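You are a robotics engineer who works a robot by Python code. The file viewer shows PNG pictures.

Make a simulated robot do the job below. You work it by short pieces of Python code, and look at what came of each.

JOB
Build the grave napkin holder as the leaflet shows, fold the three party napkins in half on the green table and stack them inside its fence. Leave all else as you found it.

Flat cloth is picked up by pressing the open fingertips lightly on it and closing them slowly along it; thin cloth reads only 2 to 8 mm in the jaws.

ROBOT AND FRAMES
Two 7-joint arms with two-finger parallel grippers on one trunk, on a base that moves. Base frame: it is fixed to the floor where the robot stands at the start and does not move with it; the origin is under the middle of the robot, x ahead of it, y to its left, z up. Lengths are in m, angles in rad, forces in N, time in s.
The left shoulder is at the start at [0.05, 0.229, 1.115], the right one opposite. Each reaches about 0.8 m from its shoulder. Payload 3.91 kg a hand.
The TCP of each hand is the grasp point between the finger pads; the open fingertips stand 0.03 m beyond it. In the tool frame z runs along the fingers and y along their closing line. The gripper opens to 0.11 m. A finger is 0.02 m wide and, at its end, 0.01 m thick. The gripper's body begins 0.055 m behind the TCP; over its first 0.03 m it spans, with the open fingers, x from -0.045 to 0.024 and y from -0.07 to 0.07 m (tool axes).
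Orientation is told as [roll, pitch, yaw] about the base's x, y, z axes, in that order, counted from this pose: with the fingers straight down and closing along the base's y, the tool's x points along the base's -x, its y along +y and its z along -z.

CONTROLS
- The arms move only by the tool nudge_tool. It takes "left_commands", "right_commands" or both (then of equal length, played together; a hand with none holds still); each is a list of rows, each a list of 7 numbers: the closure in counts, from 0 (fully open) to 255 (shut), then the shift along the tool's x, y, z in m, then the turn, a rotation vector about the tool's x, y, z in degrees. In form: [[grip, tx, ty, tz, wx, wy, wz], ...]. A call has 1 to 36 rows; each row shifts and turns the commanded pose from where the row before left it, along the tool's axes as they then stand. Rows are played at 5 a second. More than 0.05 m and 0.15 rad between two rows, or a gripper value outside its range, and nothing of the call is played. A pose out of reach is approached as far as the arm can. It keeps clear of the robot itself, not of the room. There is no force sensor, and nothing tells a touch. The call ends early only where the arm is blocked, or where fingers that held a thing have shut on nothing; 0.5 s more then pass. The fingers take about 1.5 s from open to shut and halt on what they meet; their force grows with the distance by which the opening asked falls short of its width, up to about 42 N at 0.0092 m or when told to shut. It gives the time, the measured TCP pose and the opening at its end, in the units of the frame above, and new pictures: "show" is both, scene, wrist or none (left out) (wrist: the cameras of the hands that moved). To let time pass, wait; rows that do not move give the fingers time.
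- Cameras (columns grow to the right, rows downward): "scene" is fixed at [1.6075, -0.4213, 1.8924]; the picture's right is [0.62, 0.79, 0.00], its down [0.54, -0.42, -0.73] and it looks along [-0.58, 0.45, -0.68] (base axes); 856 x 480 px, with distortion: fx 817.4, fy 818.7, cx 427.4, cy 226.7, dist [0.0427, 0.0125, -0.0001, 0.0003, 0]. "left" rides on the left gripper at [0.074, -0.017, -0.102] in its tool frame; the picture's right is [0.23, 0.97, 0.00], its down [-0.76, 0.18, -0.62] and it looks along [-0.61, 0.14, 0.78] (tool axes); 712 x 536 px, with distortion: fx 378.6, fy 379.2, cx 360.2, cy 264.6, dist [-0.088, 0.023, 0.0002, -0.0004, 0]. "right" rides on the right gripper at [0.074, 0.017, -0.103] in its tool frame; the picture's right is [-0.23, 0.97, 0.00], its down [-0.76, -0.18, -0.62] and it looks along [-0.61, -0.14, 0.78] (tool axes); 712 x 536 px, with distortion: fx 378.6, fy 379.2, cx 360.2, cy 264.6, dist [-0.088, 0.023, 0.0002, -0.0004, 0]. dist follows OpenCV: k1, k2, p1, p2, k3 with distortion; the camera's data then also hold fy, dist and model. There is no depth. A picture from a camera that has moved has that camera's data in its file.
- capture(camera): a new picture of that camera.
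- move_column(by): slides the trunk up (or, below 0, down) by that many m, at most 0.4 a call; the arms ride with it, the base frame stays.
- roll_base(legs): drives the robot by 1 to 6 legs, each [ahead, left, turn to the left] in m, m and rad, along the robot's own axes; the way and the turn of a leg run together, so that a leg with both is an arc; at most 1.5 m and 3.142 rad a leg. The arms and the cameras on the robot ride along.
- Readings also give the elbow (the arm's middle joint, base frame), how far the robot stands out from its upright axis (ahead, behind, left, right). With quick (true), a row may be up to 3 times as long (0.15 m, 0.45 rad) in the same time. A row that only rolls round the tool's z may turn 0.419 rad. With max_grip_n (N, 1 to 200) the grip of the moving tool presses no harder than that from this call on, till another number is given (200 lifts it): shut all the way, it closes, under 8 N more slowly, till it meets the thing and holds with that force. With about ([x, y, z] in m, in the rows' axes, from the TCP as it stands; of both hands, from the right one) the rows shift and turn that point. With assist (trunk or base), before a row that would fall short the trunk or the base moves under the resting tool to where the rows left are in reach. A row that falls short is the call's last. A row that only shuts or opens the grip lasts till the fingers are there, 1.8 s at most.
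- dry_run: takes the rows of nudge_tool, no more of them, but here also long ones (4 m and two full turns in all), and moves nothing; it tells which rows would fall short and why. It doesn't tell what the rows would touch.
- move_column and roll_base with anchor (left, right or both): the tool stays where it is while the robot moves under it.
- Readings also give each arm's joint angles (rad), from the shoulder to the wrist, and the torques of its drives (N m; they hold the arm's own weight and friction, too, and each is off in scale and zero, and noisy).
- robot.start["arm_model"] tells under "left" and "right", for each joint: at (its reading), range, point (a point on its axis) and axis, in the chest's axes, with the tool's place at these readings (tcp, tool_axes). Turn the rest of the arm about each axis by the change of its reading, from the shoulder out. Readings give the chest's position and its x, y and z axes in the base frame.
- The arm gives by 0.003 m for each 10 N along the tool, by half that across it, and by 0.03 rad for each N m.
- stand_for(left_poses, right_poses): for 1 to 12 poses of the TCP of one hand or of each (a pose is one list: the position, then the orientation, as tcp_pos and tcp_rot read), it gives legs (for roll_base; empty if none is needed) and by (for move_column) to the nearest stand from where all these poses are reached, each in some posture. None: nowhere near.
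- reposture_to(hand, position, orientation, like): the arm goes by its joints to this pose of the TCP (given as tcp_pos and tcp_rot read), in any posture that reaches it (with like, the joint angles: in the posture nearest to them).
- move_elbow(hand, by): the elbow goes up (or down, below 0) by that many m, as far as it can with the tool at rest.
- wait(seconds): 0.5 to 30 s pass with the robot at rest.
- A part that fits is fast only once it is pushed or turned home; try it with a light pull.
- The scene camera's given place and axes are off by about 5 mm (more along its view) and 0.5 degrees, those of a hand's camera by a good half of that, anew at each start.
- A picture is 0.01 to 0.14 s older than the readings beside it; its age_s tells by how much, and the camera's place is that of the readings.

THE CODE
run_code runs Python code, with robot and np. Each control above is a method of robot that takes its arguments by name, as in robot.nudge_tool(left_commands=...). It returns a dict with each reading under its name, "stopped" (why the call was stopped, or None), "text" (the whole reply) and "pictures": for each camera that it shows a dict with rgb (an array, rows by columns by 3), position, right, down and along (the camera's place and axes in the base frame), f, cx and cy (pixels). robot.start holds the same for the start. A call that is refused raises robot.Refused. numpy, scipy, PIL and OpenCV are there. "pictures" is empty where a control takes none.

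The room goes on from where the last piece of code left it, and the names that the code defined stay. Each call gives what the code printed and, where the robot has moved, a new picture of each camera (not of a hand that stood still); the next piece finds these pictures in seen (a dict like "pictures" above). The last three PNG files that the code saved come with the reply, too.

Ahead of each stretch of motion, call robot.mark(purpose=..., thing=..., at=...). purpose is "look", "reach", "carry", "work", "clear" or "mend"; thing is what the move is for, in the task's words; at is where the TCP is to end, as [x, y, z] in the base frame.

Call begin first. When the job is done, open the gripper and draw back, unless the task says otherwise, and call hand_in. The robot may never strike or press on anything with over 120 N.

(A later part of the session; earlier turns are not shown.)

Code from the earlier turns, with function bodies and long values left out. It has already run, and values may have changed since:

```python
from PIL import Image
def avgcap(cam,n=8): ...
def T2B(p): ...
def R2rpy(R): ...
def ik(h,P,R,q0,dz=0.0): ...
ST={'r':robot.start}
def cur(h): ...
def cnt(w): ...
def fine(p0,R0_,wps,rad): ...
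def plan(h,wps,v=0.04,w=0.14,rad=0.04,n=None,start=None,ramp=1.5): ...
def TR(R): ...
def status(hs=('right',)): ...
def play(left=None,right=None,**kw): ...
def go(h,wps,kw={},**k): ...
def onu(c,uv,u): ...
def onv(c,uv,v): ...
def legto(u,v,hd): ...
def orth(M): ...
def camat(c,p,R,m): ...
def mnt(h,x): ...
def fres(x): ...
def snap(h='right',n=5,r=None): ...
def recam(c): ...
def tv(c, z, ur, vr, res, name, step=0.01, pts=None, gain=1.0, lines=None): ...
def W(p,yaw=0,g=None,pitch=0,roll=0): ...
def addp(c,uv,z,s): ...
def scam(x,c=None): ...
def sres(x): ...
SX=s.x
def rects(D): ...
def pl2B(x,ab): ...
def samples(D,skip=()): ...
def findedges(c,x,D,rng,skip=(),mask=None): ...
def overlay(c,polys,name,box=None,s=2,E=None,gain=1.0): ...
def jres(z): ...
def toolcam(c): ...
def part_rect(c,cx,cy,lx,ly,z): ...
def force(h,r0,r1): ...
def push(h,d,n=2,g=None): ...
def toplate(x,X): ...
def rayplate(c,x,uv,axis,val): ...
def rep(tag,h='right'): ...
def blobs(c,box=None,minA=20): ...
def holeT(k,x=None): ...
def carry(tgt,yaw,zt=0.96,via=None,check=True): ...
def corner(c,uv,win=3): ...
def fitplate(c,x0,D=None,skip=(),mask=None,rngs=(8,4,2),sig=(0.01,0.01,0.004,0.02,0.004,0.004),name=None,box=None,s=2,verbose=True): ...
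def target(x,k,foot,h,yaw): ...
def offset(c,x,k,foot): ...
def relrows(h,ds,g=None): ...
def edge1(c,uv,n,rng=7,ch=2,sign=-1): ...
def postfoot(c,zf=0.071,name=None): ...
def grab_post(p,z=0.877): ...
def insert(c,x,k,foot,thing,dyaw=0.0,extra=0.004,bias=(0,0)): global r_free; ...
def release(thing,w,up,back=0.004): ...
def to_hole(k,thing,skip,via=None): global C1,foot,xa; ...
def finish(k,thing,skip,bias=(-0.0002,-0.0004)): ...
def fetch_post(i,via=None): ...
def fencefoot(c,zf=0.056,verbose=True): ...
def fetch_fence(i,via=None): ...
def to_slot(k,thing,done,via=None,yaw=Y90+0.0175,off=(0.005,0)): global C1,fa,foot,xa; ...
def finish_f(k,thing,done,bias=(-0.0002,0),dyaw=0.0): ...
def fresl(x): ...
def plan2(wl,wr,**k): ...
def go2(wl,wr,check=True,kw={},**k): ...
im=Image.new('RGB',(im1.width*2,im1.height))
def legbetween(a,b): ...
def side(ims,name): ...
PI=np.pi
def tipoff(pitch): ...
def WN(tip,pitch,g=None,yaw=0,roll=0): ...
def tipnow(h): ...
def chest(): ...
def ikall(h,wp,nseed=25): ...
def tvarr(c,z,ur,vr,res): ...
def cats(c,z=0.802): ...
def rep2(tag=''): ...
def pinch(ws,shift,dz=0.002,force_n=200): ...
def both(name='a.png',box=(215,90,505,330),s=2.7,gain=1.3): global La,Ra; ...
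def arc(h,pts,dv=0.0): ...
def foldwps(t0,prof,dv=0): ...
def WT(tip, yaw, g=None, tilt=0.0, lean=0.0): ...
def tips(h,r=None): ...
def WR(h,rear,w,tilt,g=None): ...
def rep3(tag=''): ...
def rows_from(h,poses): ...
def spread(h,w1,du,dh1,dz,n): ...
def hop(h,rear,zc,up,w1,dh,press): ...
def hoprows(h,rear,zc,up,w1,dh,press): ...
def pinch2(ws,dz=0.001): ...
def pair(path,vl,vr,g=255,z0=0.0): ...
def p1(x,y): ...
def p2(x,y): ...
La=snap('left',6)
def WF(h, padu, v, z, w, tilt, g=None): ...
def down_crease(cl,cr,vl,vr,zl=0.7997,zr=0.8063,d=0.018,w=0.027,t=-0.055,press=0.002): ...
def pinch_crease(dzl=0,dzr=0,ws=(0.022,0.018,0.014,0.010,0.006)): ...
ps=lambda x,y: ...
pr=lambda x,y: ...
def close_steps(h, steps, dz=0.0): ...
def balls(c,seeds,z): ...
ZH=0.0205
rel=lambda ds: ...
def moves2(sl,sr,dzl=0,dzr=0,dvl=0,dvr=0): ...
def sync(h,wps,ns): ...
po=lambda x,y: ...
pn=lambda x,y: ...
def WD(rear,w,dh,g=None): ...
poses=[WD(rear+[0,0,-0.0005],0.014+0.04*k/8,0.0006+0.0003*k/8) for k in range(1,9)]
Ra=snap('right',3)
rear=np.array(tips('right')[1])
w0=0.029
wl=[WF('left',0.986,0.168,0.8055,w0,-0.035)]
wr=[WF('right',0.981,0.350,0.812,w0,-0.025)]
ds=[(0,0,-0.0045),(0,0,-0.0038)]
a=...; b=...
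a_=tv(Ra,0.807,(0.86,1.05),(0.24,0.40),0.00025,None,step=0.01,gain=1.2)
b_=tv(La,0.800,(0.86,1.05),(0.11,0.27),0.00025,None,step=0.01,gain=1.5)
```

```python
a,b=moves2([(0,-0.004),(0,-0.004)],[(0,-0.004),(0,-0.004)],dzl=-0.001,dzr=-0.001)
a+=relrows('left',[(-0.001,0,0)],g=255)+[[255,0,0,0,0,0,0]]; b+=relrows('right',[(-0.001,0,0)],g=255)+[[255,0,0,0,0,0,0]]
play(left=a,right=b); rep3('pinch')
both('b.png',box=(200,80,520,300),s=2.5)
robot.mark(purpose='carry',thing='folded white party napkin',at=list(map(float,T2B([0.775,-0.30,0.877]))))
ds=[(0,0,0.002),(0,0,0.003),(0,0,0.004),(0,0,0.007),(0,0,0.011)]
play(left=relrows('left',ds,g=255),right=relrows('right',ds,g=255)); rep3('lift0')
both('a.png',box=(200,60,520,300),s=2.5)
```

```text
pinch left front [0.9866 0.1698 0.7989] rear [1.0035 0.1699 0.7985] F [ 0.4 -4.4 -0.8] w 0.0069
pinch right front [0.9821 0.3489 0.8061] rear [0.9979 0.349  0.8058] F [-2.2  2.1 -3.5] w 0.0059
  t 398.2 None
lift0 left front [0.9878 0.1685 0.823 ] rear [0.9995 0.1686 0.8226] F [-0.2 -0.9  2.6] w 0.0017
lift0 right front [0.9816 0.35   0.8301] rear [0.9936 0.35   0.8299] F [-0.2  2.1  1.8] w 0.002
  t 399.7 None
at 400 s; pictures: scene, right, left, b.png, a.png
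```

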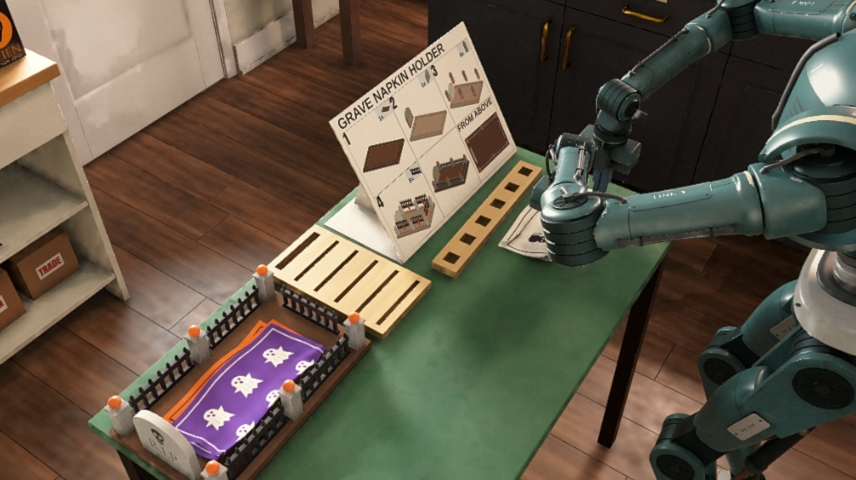

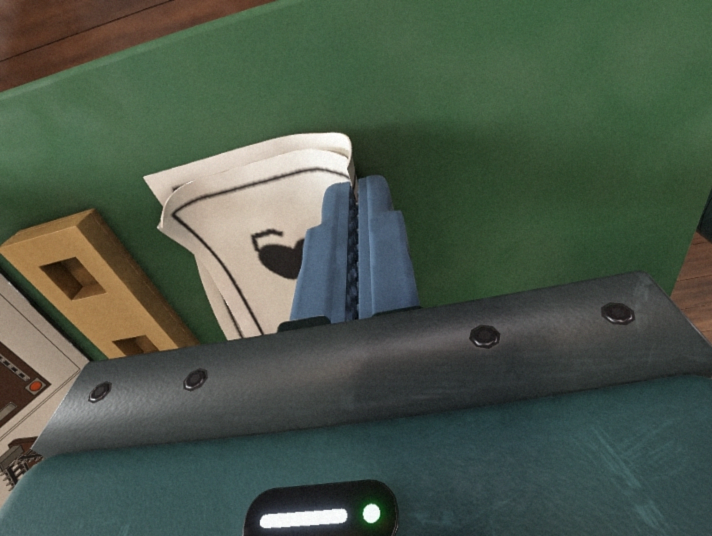

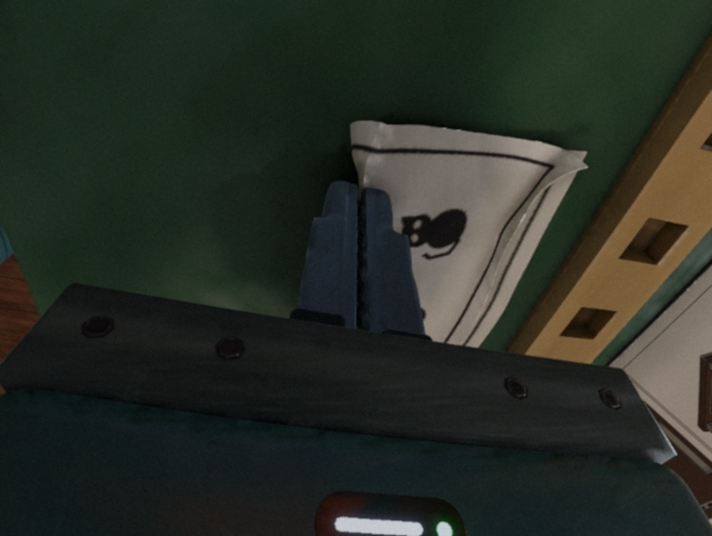

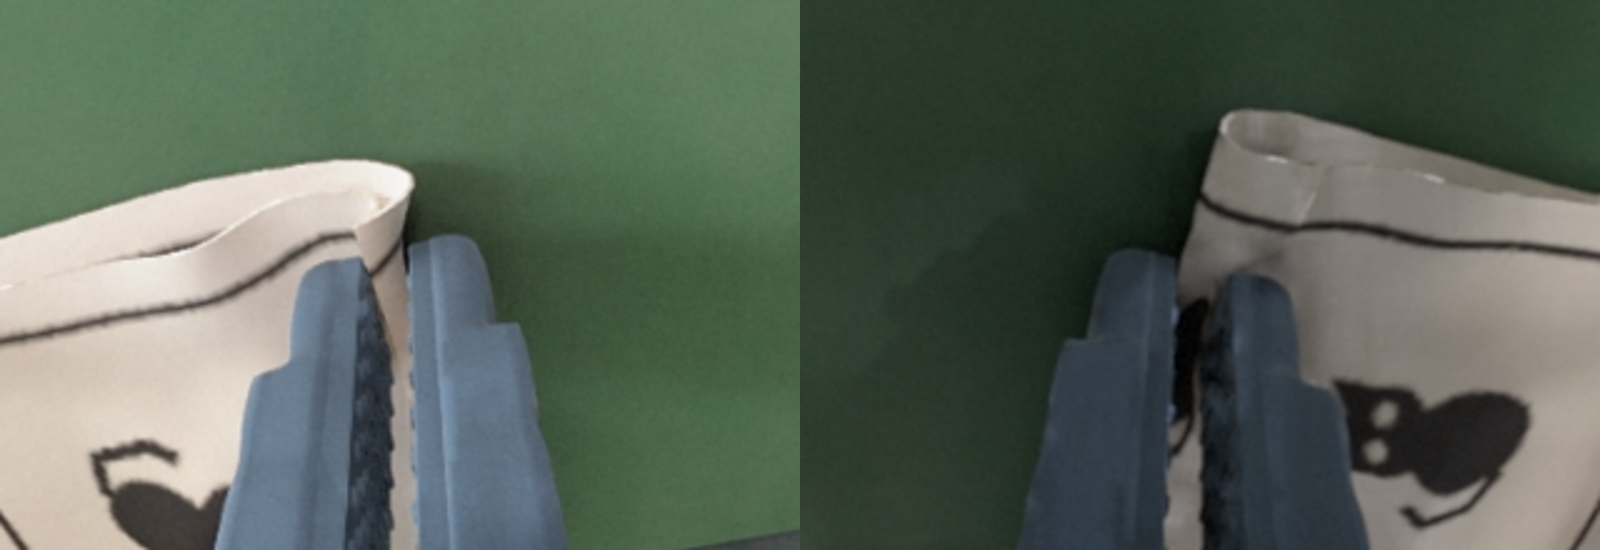

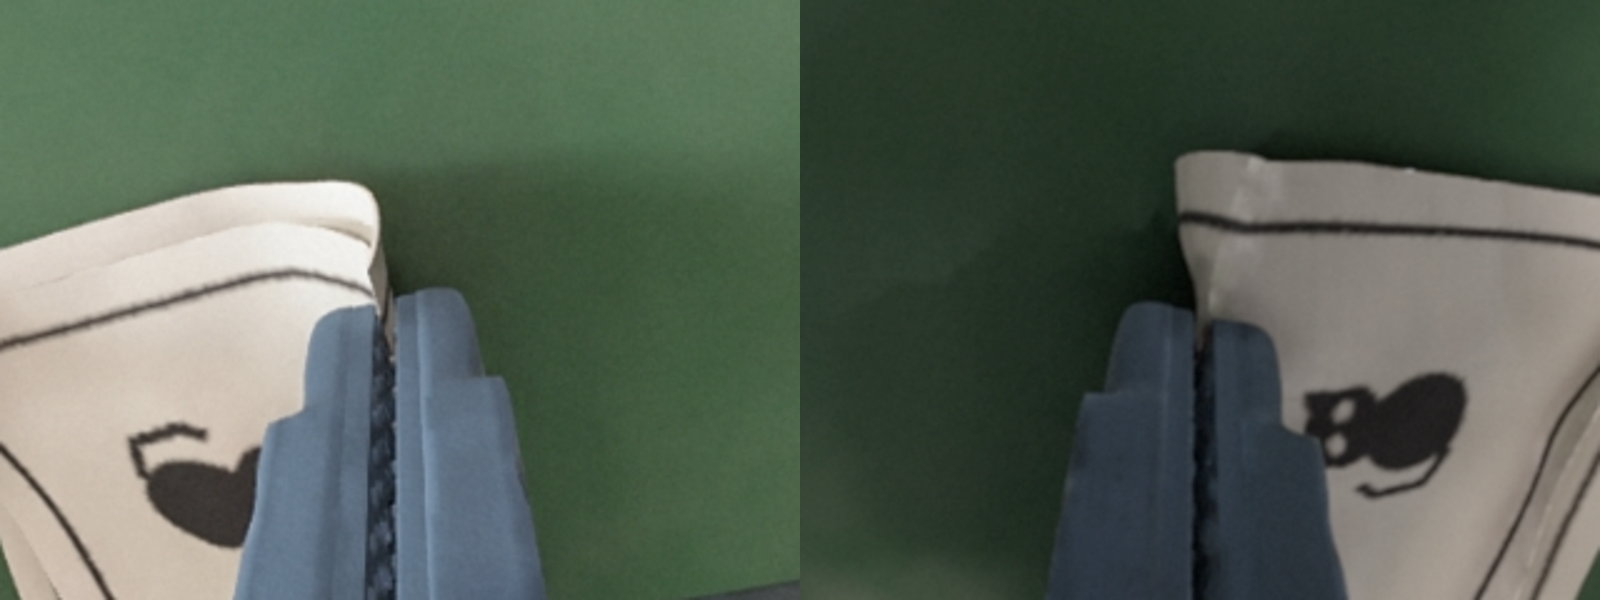

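```python
wl=[WT((0.992,0.1685,0.92),-PI/2,255,tilt=-0.05),WT((0.988,0.1685,1.0),-PI/2,255,tilt=-0.12)]
wr=[WT((0.987,0.350,0.927),PI/2,255,tilt=-0.05),WT((0.984,0.350,1.007),PI/2,255,tilt=-0.12)]
go2(wl,wr,v=0.02,w=0.1,rad=0.03); rep3('lift')
both('c.png',box=(180,20,540,330),s=2.2)
assert ST['r']['left_width']>0.001 and ST['r']['right_width']>0.001
leg=legto(1.405,-0.328,PI); print(leg)
ST['r']=robot.roll_base(legs=[list(map(float,leg))]); status(('left','right')); r_free=ST['r']
both('a.png',box=(0,0,712,400),s=1.15)
a_=tv(Ra,0.8255,(0.58,0.90),(-0.58,-0.18),0.0005,None,step=0.02,gain=1.3); b_=tv(La,0.8188,(0.58,0.90),(-0.58,-0.18),0.0005,None,step=0.02,gain=1.8)
side([a_,b_],'b.png')
```

```text
11 every row is in reach
lift left front [0.9813 0.1682 1.0005] rear [0.993  0.1682 0.9992] F [-2.6  0.3  1.5] w 0.0017
lift right front [0.977 0.35  1.007] rear [0.989  0.35   1.0056] F [-3.1 -1.2  1.5] w 0.002
  t 402.3 None
[0.023062227694305402, 0.6013292302215687, 0.0039569988265899525]
left T [ 0.967  -0.4247  1.0297] rpy [0.112 0.    1.578] w 0.0017 elb [ 1.09  -0.707  1.219] q [1.506, 0.607, -1.55, 1.901, 1.407, -1.543, -0.271] tq [15.76, -0.72, 7.8, -0.51, -0.12, -0.23, 0.1]
right T [ 0.9625 -0.2437  1.0363] rpy [-0.117  0.003 -1.568] w 0.002 elb [1.074 0.043 1.229] q [1.548, 0.503, -1.578, 1.84, 1.433, -1.534, -0.234] tq [16.13, -0.58, 10.16, -0.58, 0.17, -0.13, -0.17]
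t 408.7 chest [ 1.4052 -0.3179  1.236 ] hd -3.142 stopped None
at 409 s; pictures: scene, right, left, c.png, a.png, b.png
```

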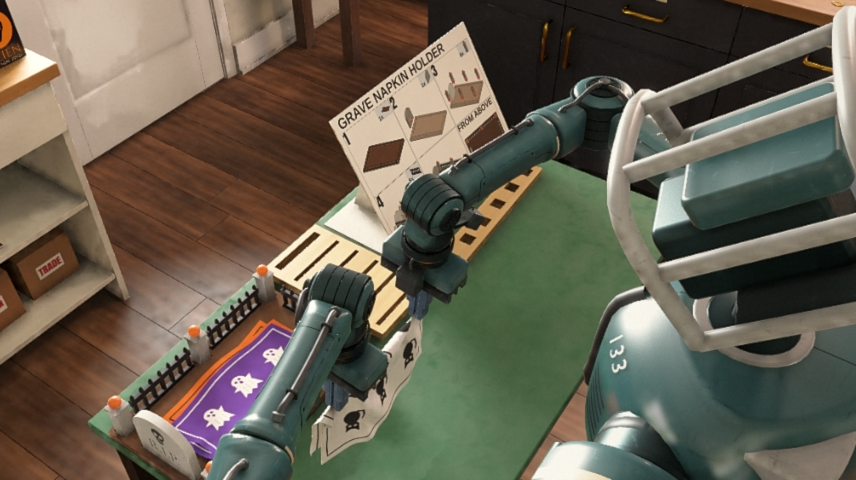

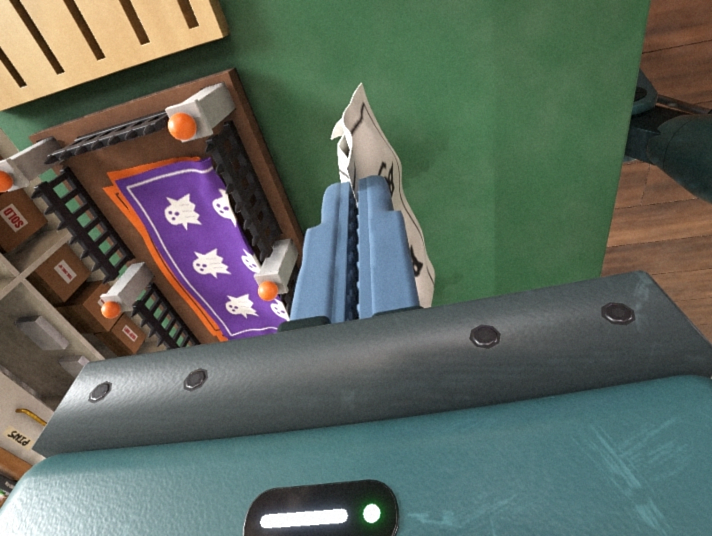

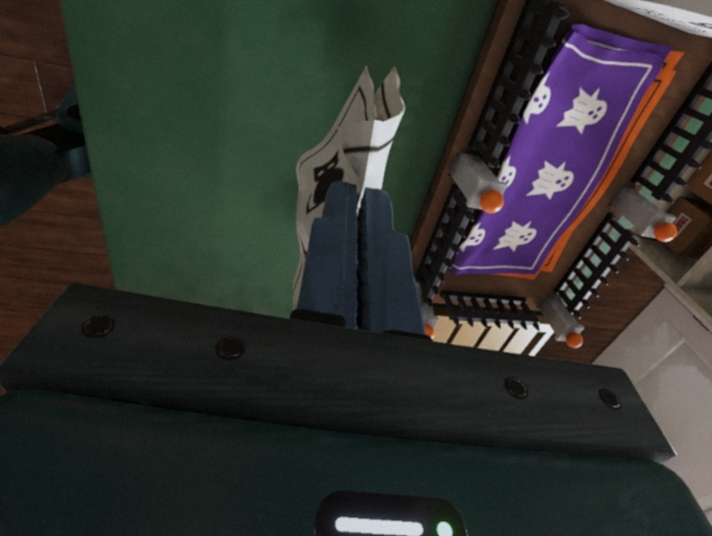

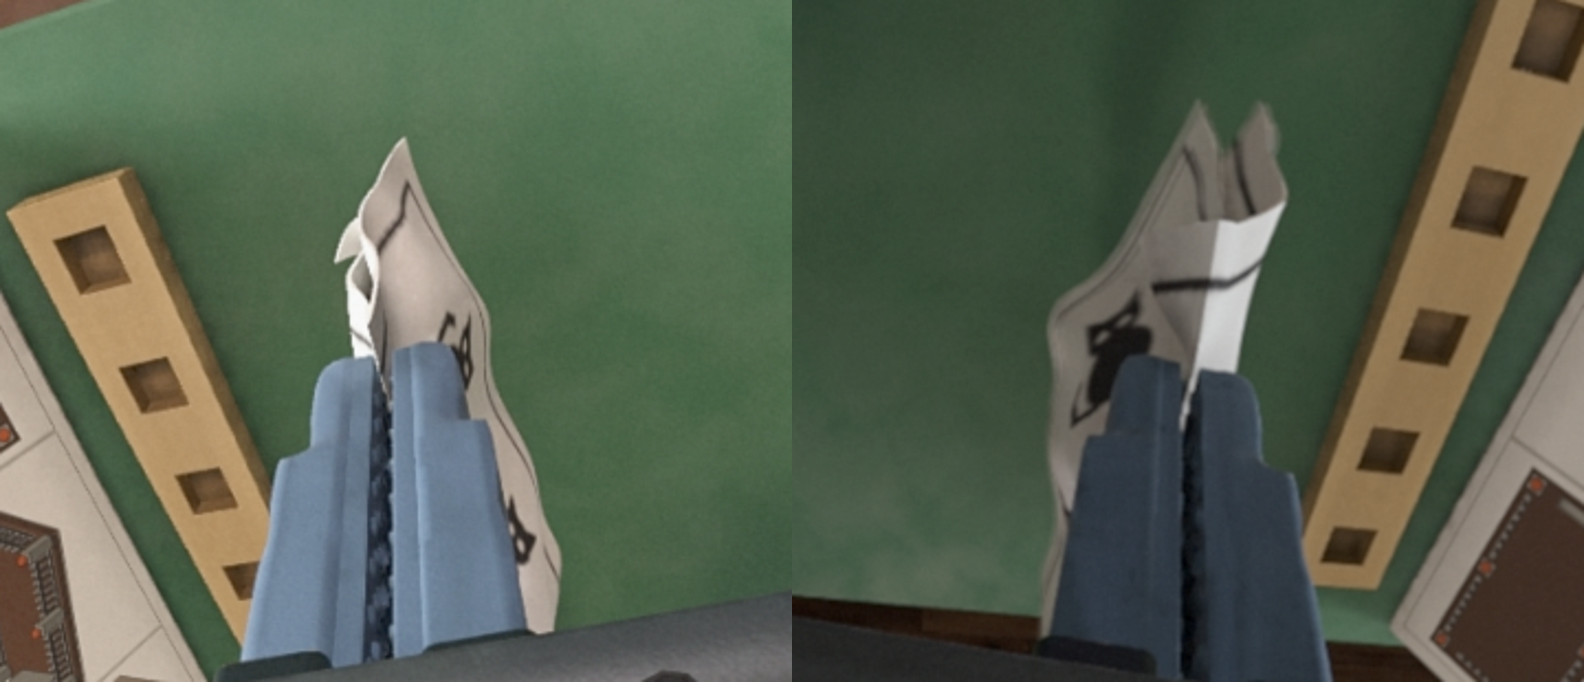

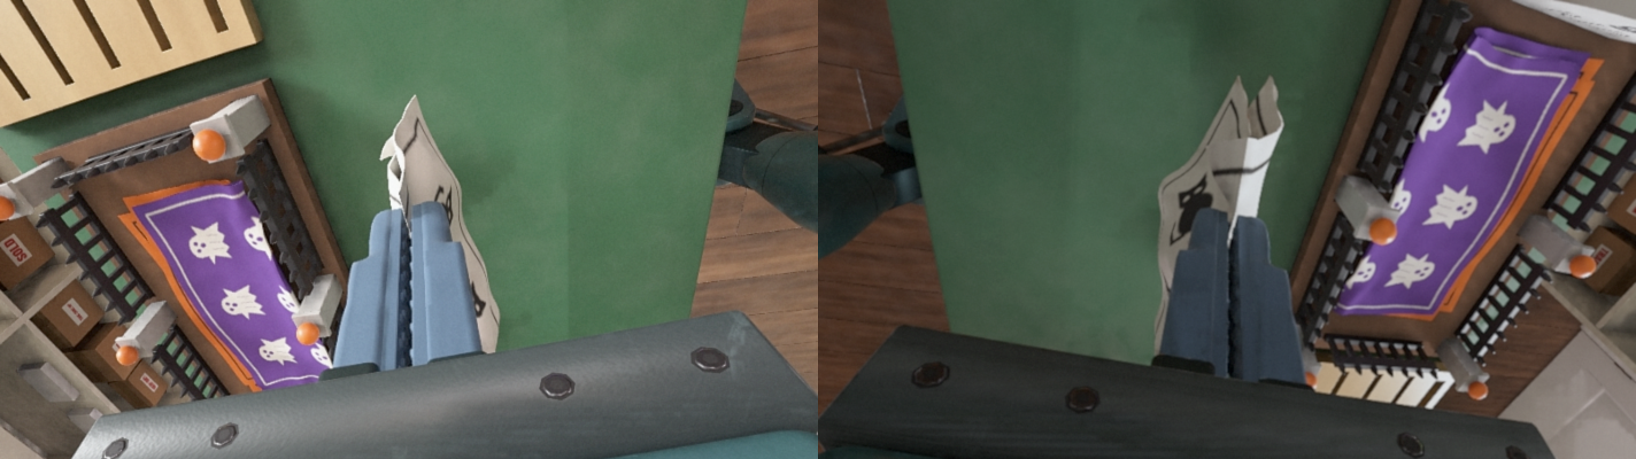

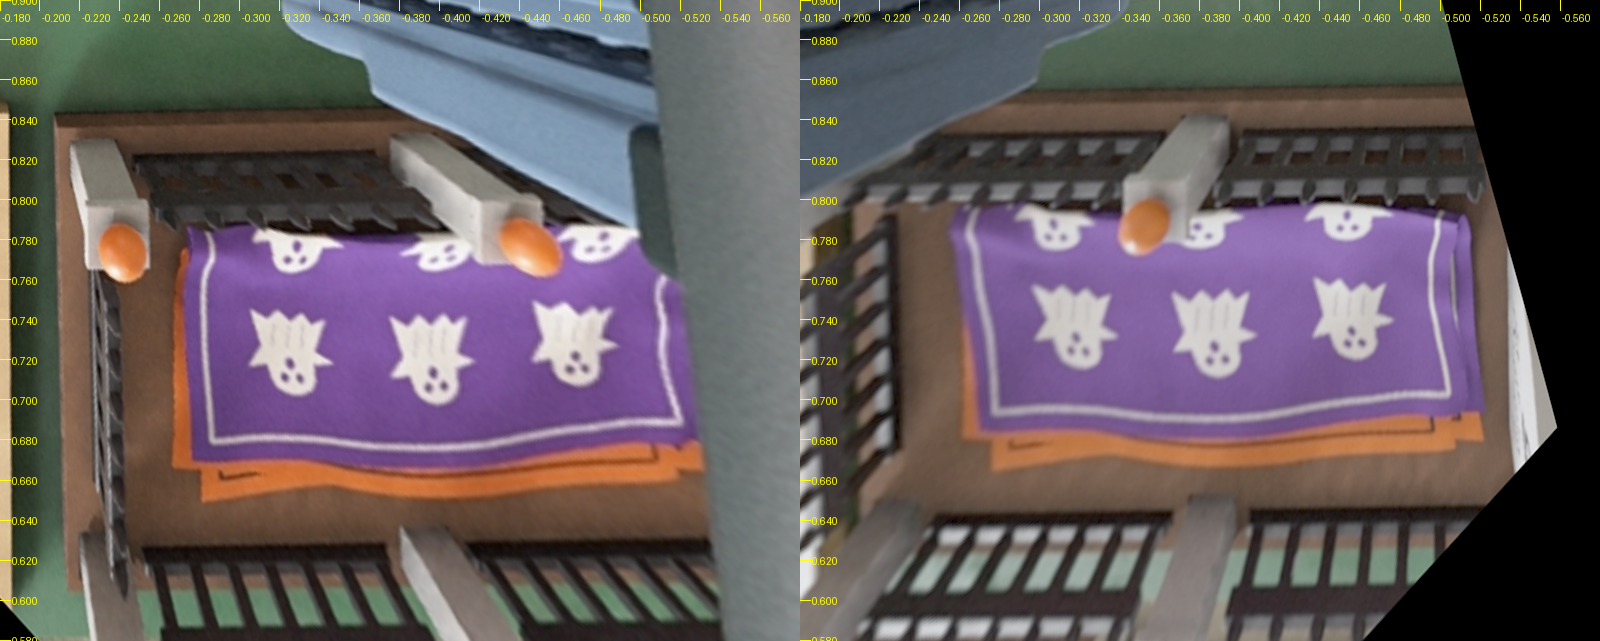

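```python
VL,VR=-0.477,-0.2945
pathA=[(0.92,0.230,-0.25),(0.78,0.228,-0.55),(0.686,0.207,-0.72),(0.672,0.142,-0.72)]
pathB=[(0.672,0.125,-0.72),(0.698,0.103,-0.65),(0.726,0.076,-0.5),(0.754,0.049,-0.32)]
pathC=[(0.771,0.035,-0.24),(0.779,0.027,-0.18)]
wl,wr=pair(pathA+pathB+pathC,VL,VR,z0=ZH)
a,b=plan2(wl,wr,v=0.03,w=0.14,rad=0.02); t=robot.dry_run(left_commands=a[:36],right_commands=b[:36])['text']; print(len(a),t); assert 'every row' in t
wl,wr=pair(pathA,VL,VR,z0=ZH)
go2(wl,wr,v=0.024,w=0.12,rad=0.035,ramp=3); rep3('over')
both('a.png',box=(130,0,580,330),s=1.8)
S=scam(SX,avgcap('scene',2)); Image.fromarray(S['rgb']).crop((80,220,420,480)).resize((1360,1040),Image.BICUBIC).save('c.png')
a_=tv(Ra,0.85,(0.60,0.78),(-0.46,-0.22),0.0003,None,step=0.02,gain=1.3); b_=tv(La,0.843,(0.60,0.78),(-0.56,-0.32),0.0003,None,step=0.02,gain=1.8)
side([a_,b_],'b.png')
```

```text
19 every row is in reach
18 every row is in reach
over left front [ 0.6717 -0.4775  0.9637] rear [ 0.6805 -0.4775  0.956 ] F [10.3 -4.3 10.1] w 0.0017
over right front [ 0.6673 -0.2947  0.9707] rear [ 0.6764 -0.2948  0.9628] F [7.9 3.4 9.6] w 0.002
  t 413.0 None
at 413 s; pictures: scene, right, left, a.png, c.png, b.png
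```

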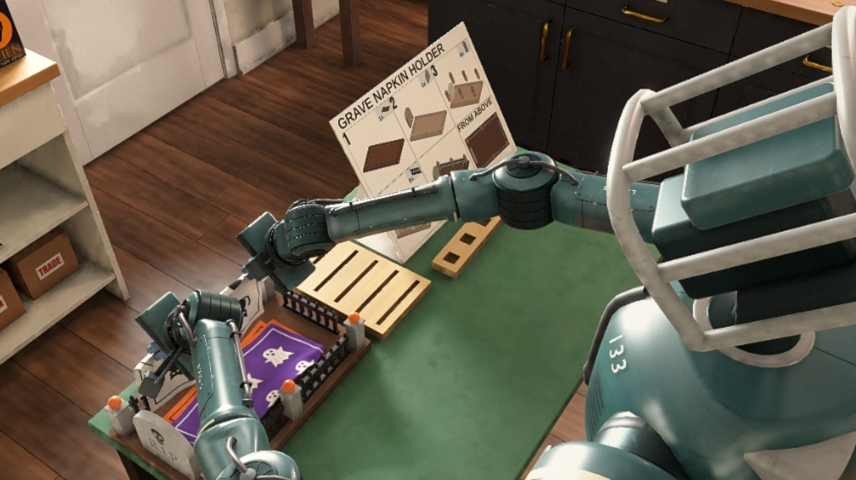

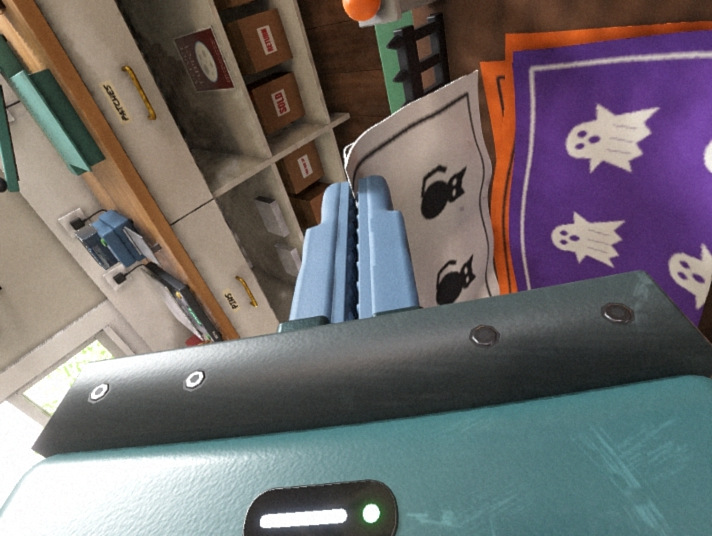

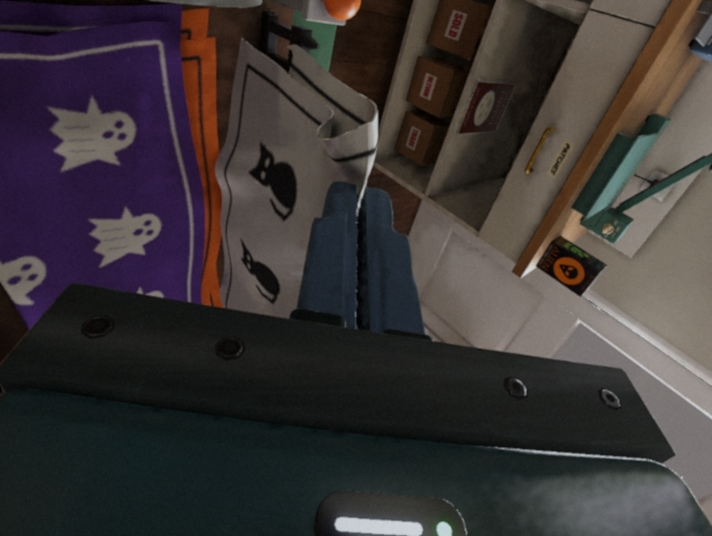

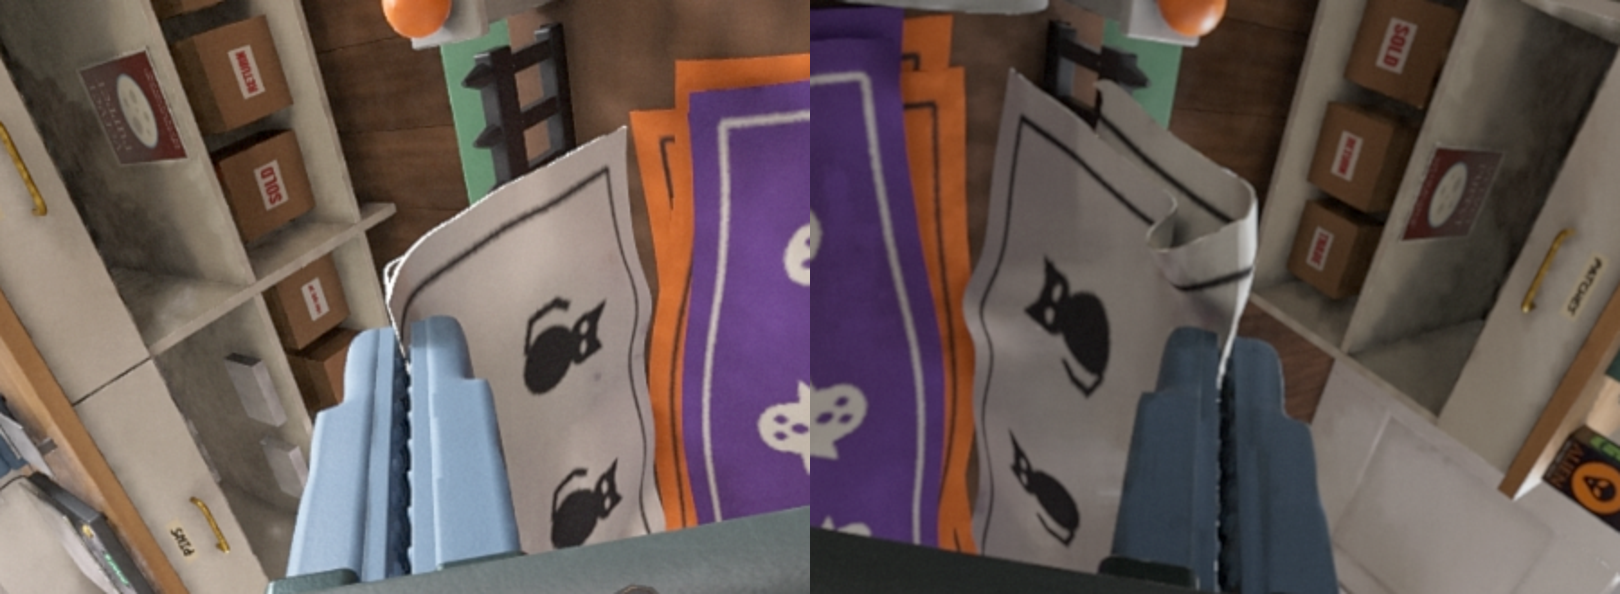

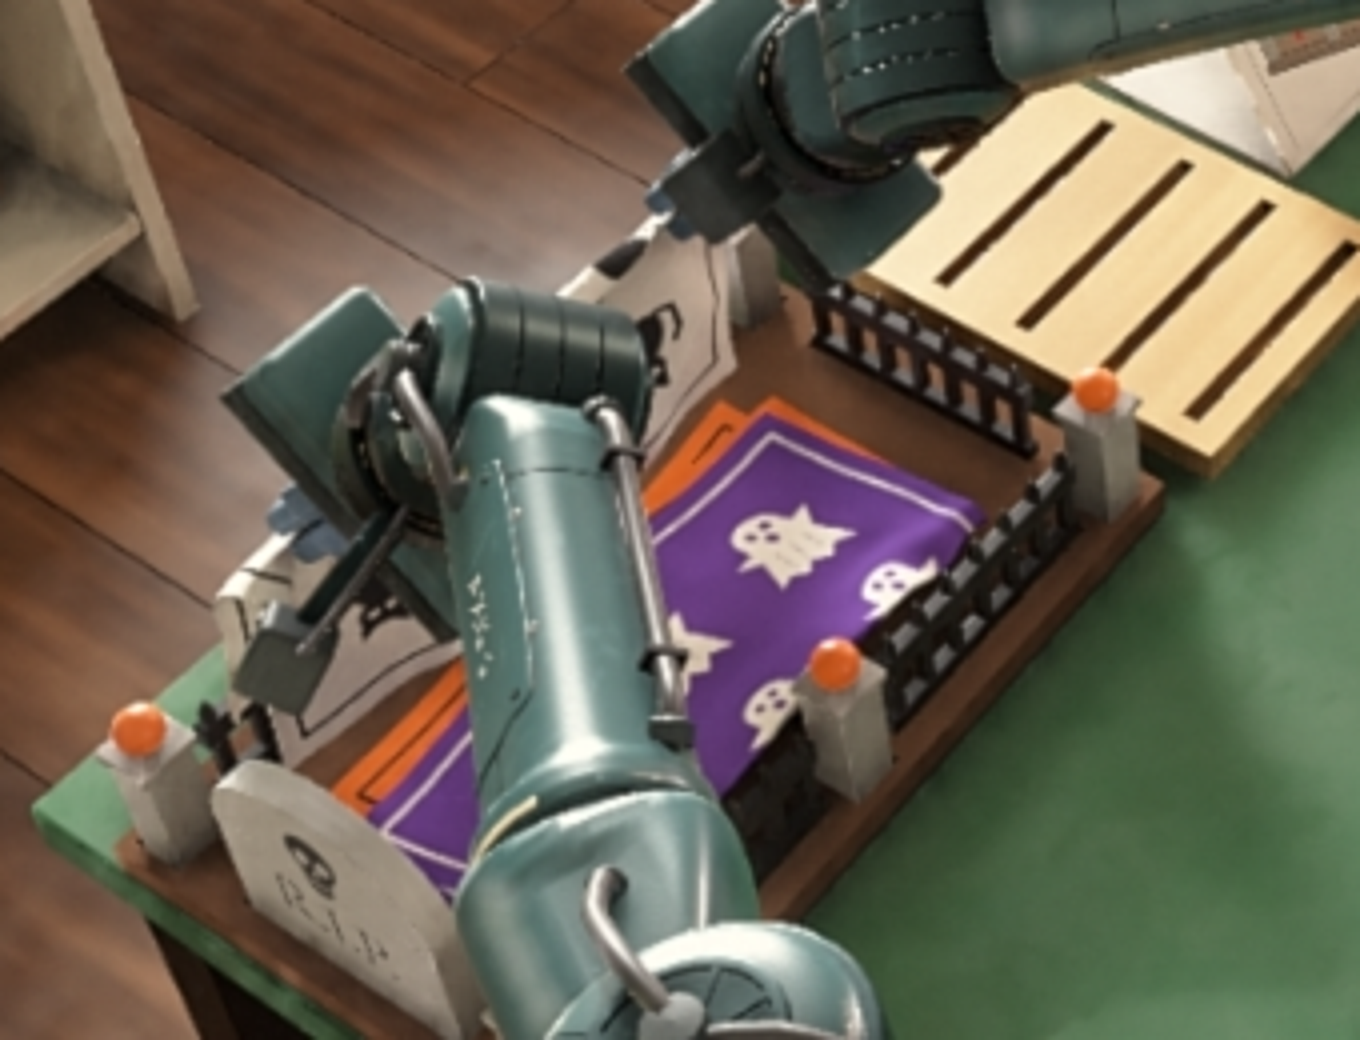

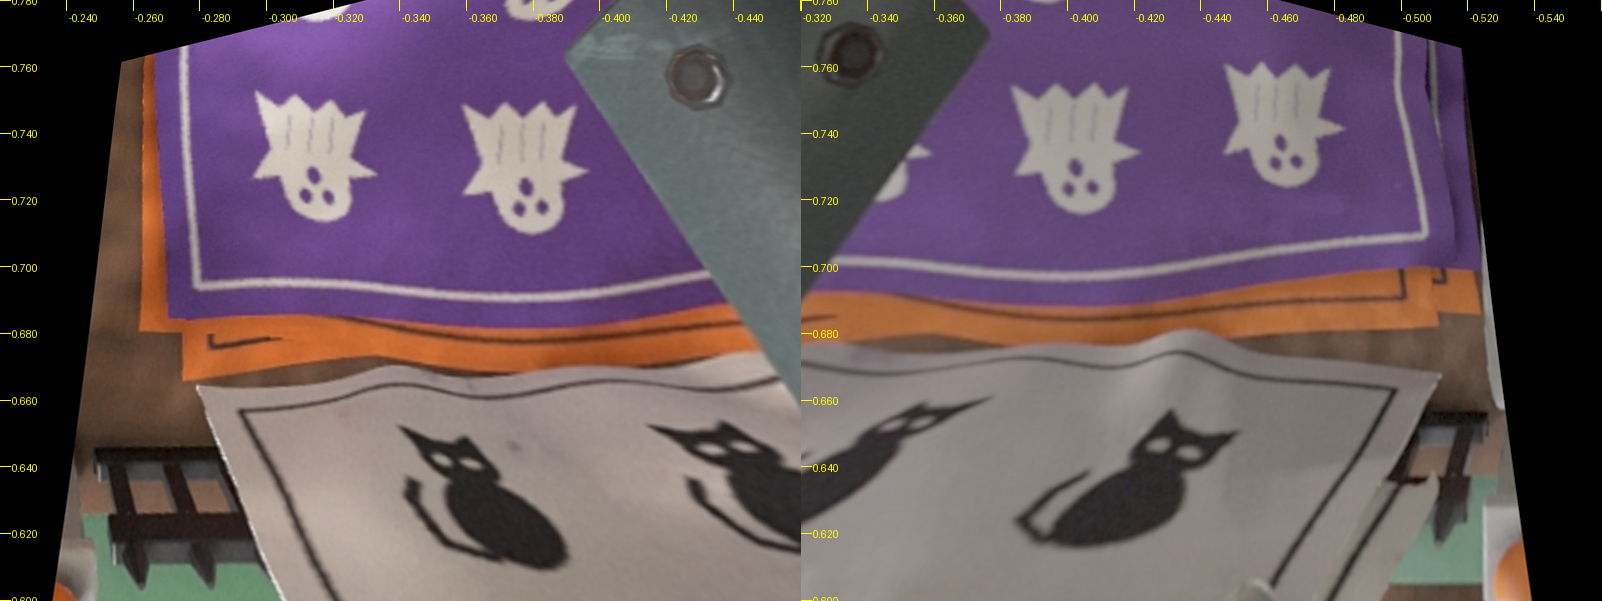

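```python
L8=snap('left',10)
Image.fromarray(np.clip(255*(L8['rgb']/170.)**(1/1.2),0,255).astype(np.uint8)).crop((225,0,385,140)).resize((1120,980),Image.BICUBIC).save('a.png')
S=scam(SX,avgcap('scene',10)); Image.fromarray(S['rgb']).crop((110,345,190,425)).resize((960,960),Image.BICUBIC).save('c.png')
```

```text
at 413 s; pictures: a.png, c.png
```

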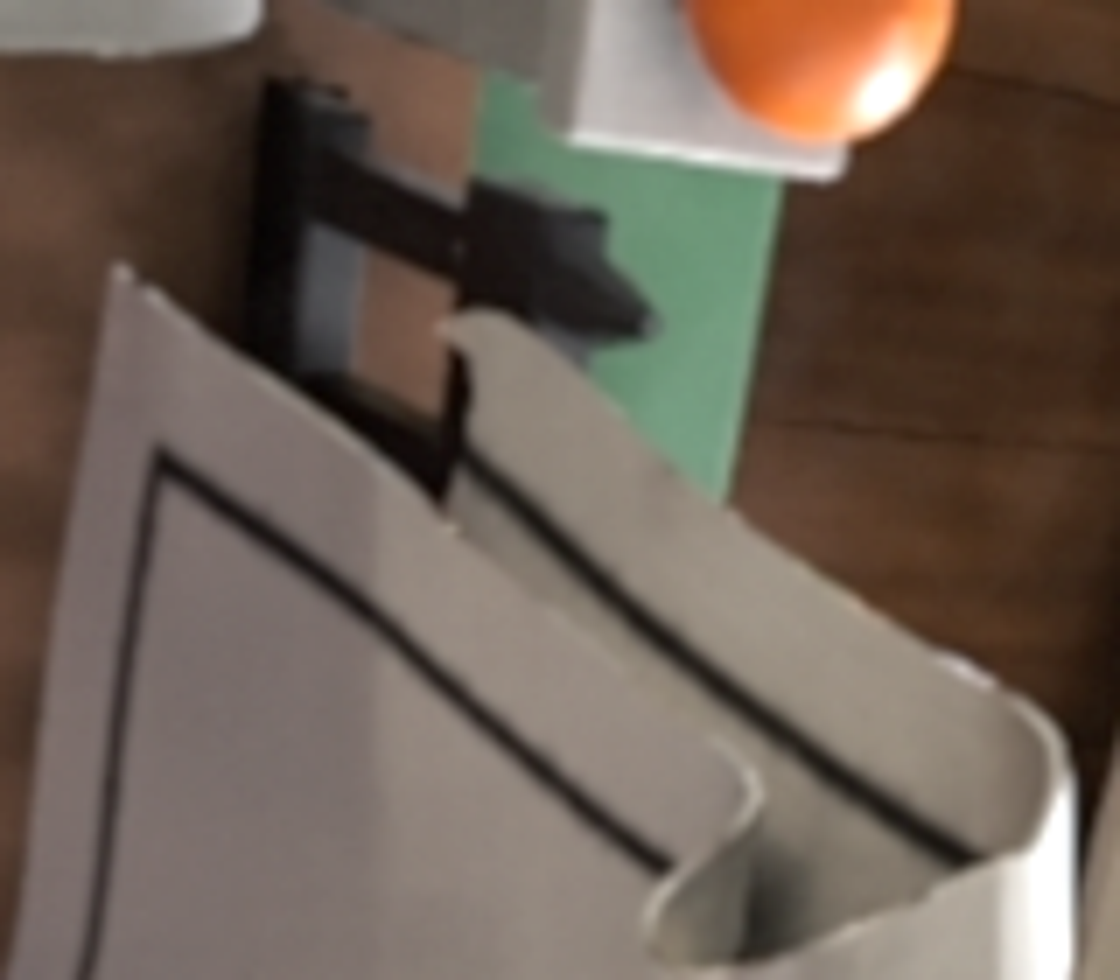

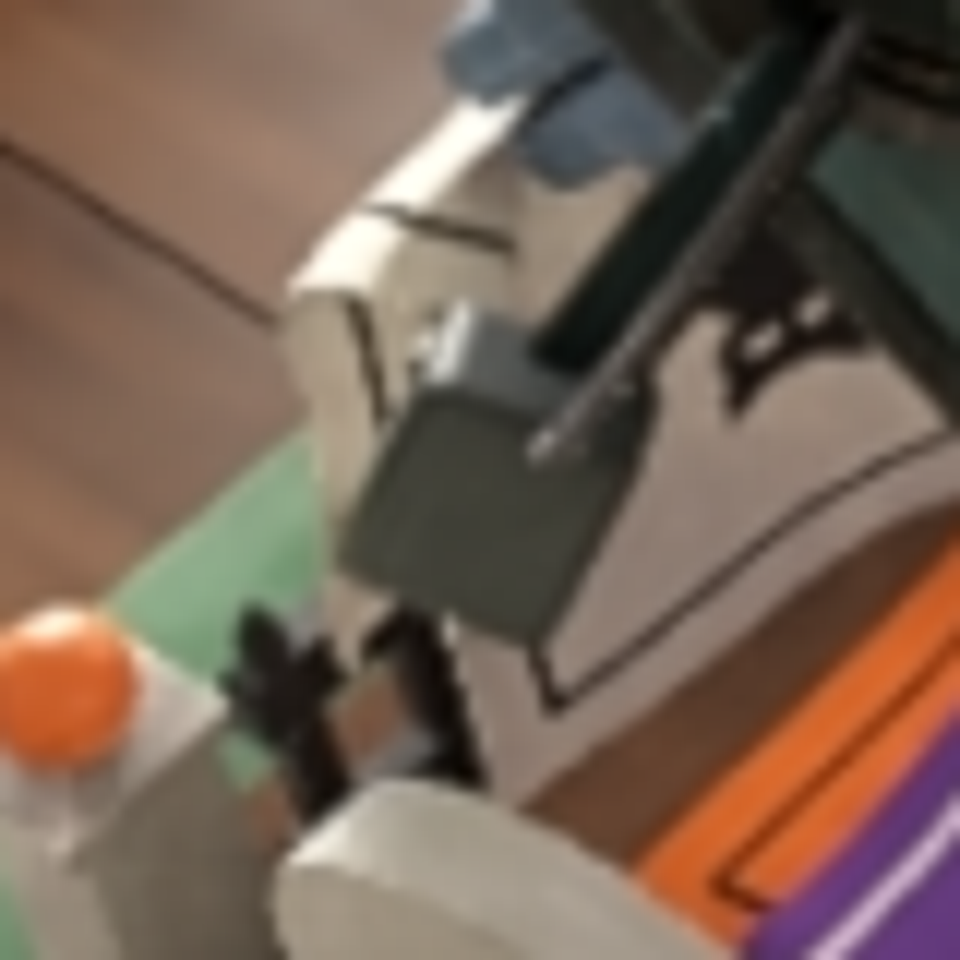

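```python
print(tips('left'), tips('right'))
print(VL,VR,ZH)
both('chk0',(0,0,712,536),1)
from PIL import Image
S=scam(SX,avgcap('scene',3))
im=Image.fromarray(np.clip(S['rgb'],0,255).astype(np.uint8)).crop((80,220,420,480)).resize((1020,780),Image.LANCZOS); im.save('sc_chk.png')
```

```text
[array([ 0.6717, -0.4775,  0.9637]), array([ 0.6805, -0.4775,  0.956 ])] [array([ 0.6673, -0.2947,  0.9707]), array([ 0.6764, -0.2948,  0.9628])]
-0.477 -0.2945 0.0205
Traceback (most recent call last):
  File "code147", line 3, in <module>
    both('chk0',(0,0,712,536),1)
    ~~~~^^^^^^^^^^^^^^^^^^^^^^^^
  File "code66", line 14, in both
    side([f(Ra),f(La)],name)
    ~~~~^^^^^^^^^^^^^^^^^^^^
  File "code59", line 14, in side
    im.save(name)
    ~~~~~~~^^^^^^
ValueError: unknown file extension:
at 413 s; pictures: none, as the robot has not moved
```

```python
both('chk0.png',(0,0,712,536),1)
from PIL import Image
S=scam(SX,avgcap('scene',3))
im=Image.fromarray(np.clip(S['rgb'],0,255).astype(np.uint8)).crop((80,220,420,480)).resize((1020,780),Image.LANCZOS); im.save('sc_chk.png')
```

```text
at 413 s; pictures: chk0.png, sc_chk.png
```

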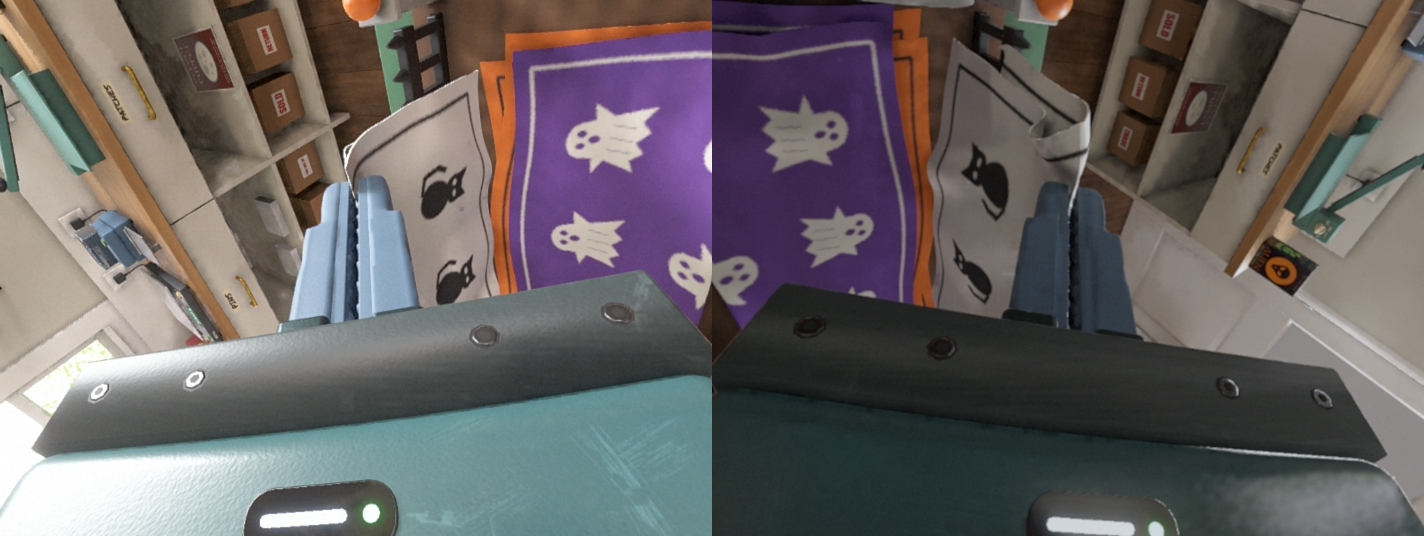

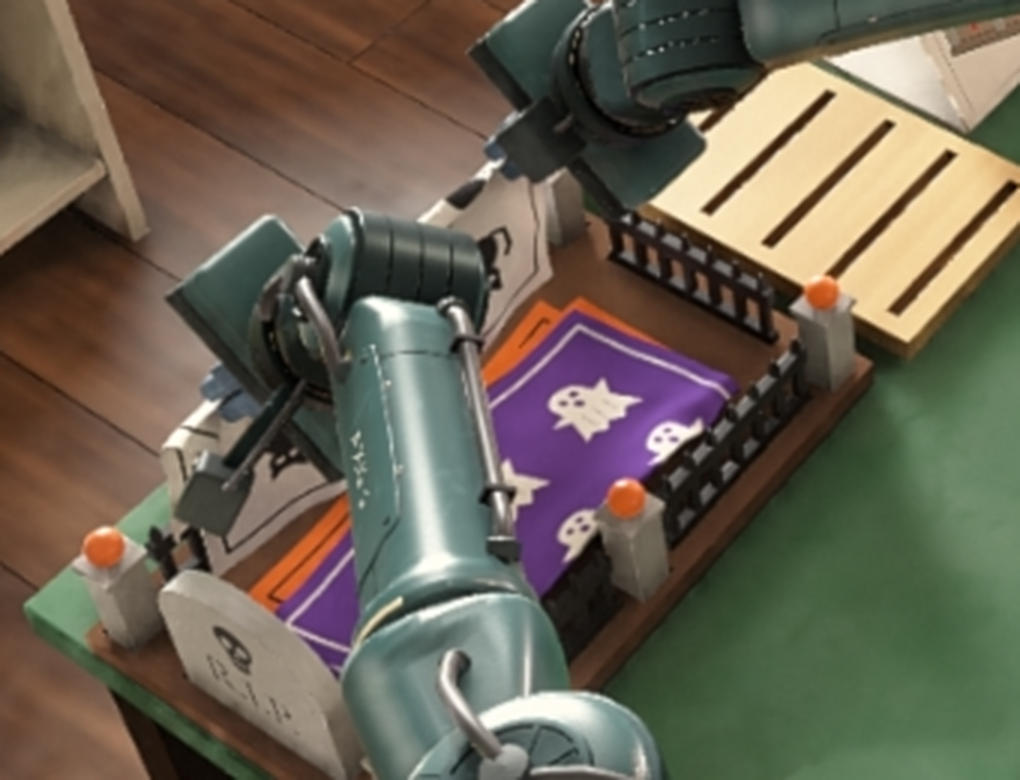

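```python
robot.mark(purpose='carry',thing='white folded napkin onto the stack inside the fence',at=[float(x) for x in T2B((0.779,(VL+VR)/2,0.8245+0.027+0.03))])
wl,wr=pair([(0.682,0.125,-0.72),(0.70,0.103,-0.65),(0.726,0.076,-0.5)],VL,VR,z0=ZH)
r=go2(wl,wr,v=0.012,w=0.1,rad=0.012)
rep3('lay1')
both('lay1.png',(0,0,712,536),1)
S=scam(SX,avgcap('scene',3))
im=Image.fromarray(np.clip(S['rgb'],0,255).astype(np.uint8)).crop((80,220,420,480)).resize((1020,780),Image.LANCZOS); im.save('sc_chk.png')
```

```text
8 every row is in reach
lay1 left front [ 0.7248 -0.477   0.8972] rear [ 0.7351 -0.4771  0.8916] F [ 6.  -4.2  8.2] w 0.0017
lay1 right front [ 0.7208 -0.2933  0.9037] rear [ 0.7313 -0.2933  0.8979] F [-5.8 -1.6  3.1] w 0.002
  t 415.1 None
at 415 s; pictures: scene, right, left, lay1.png, sc_chk.png
```

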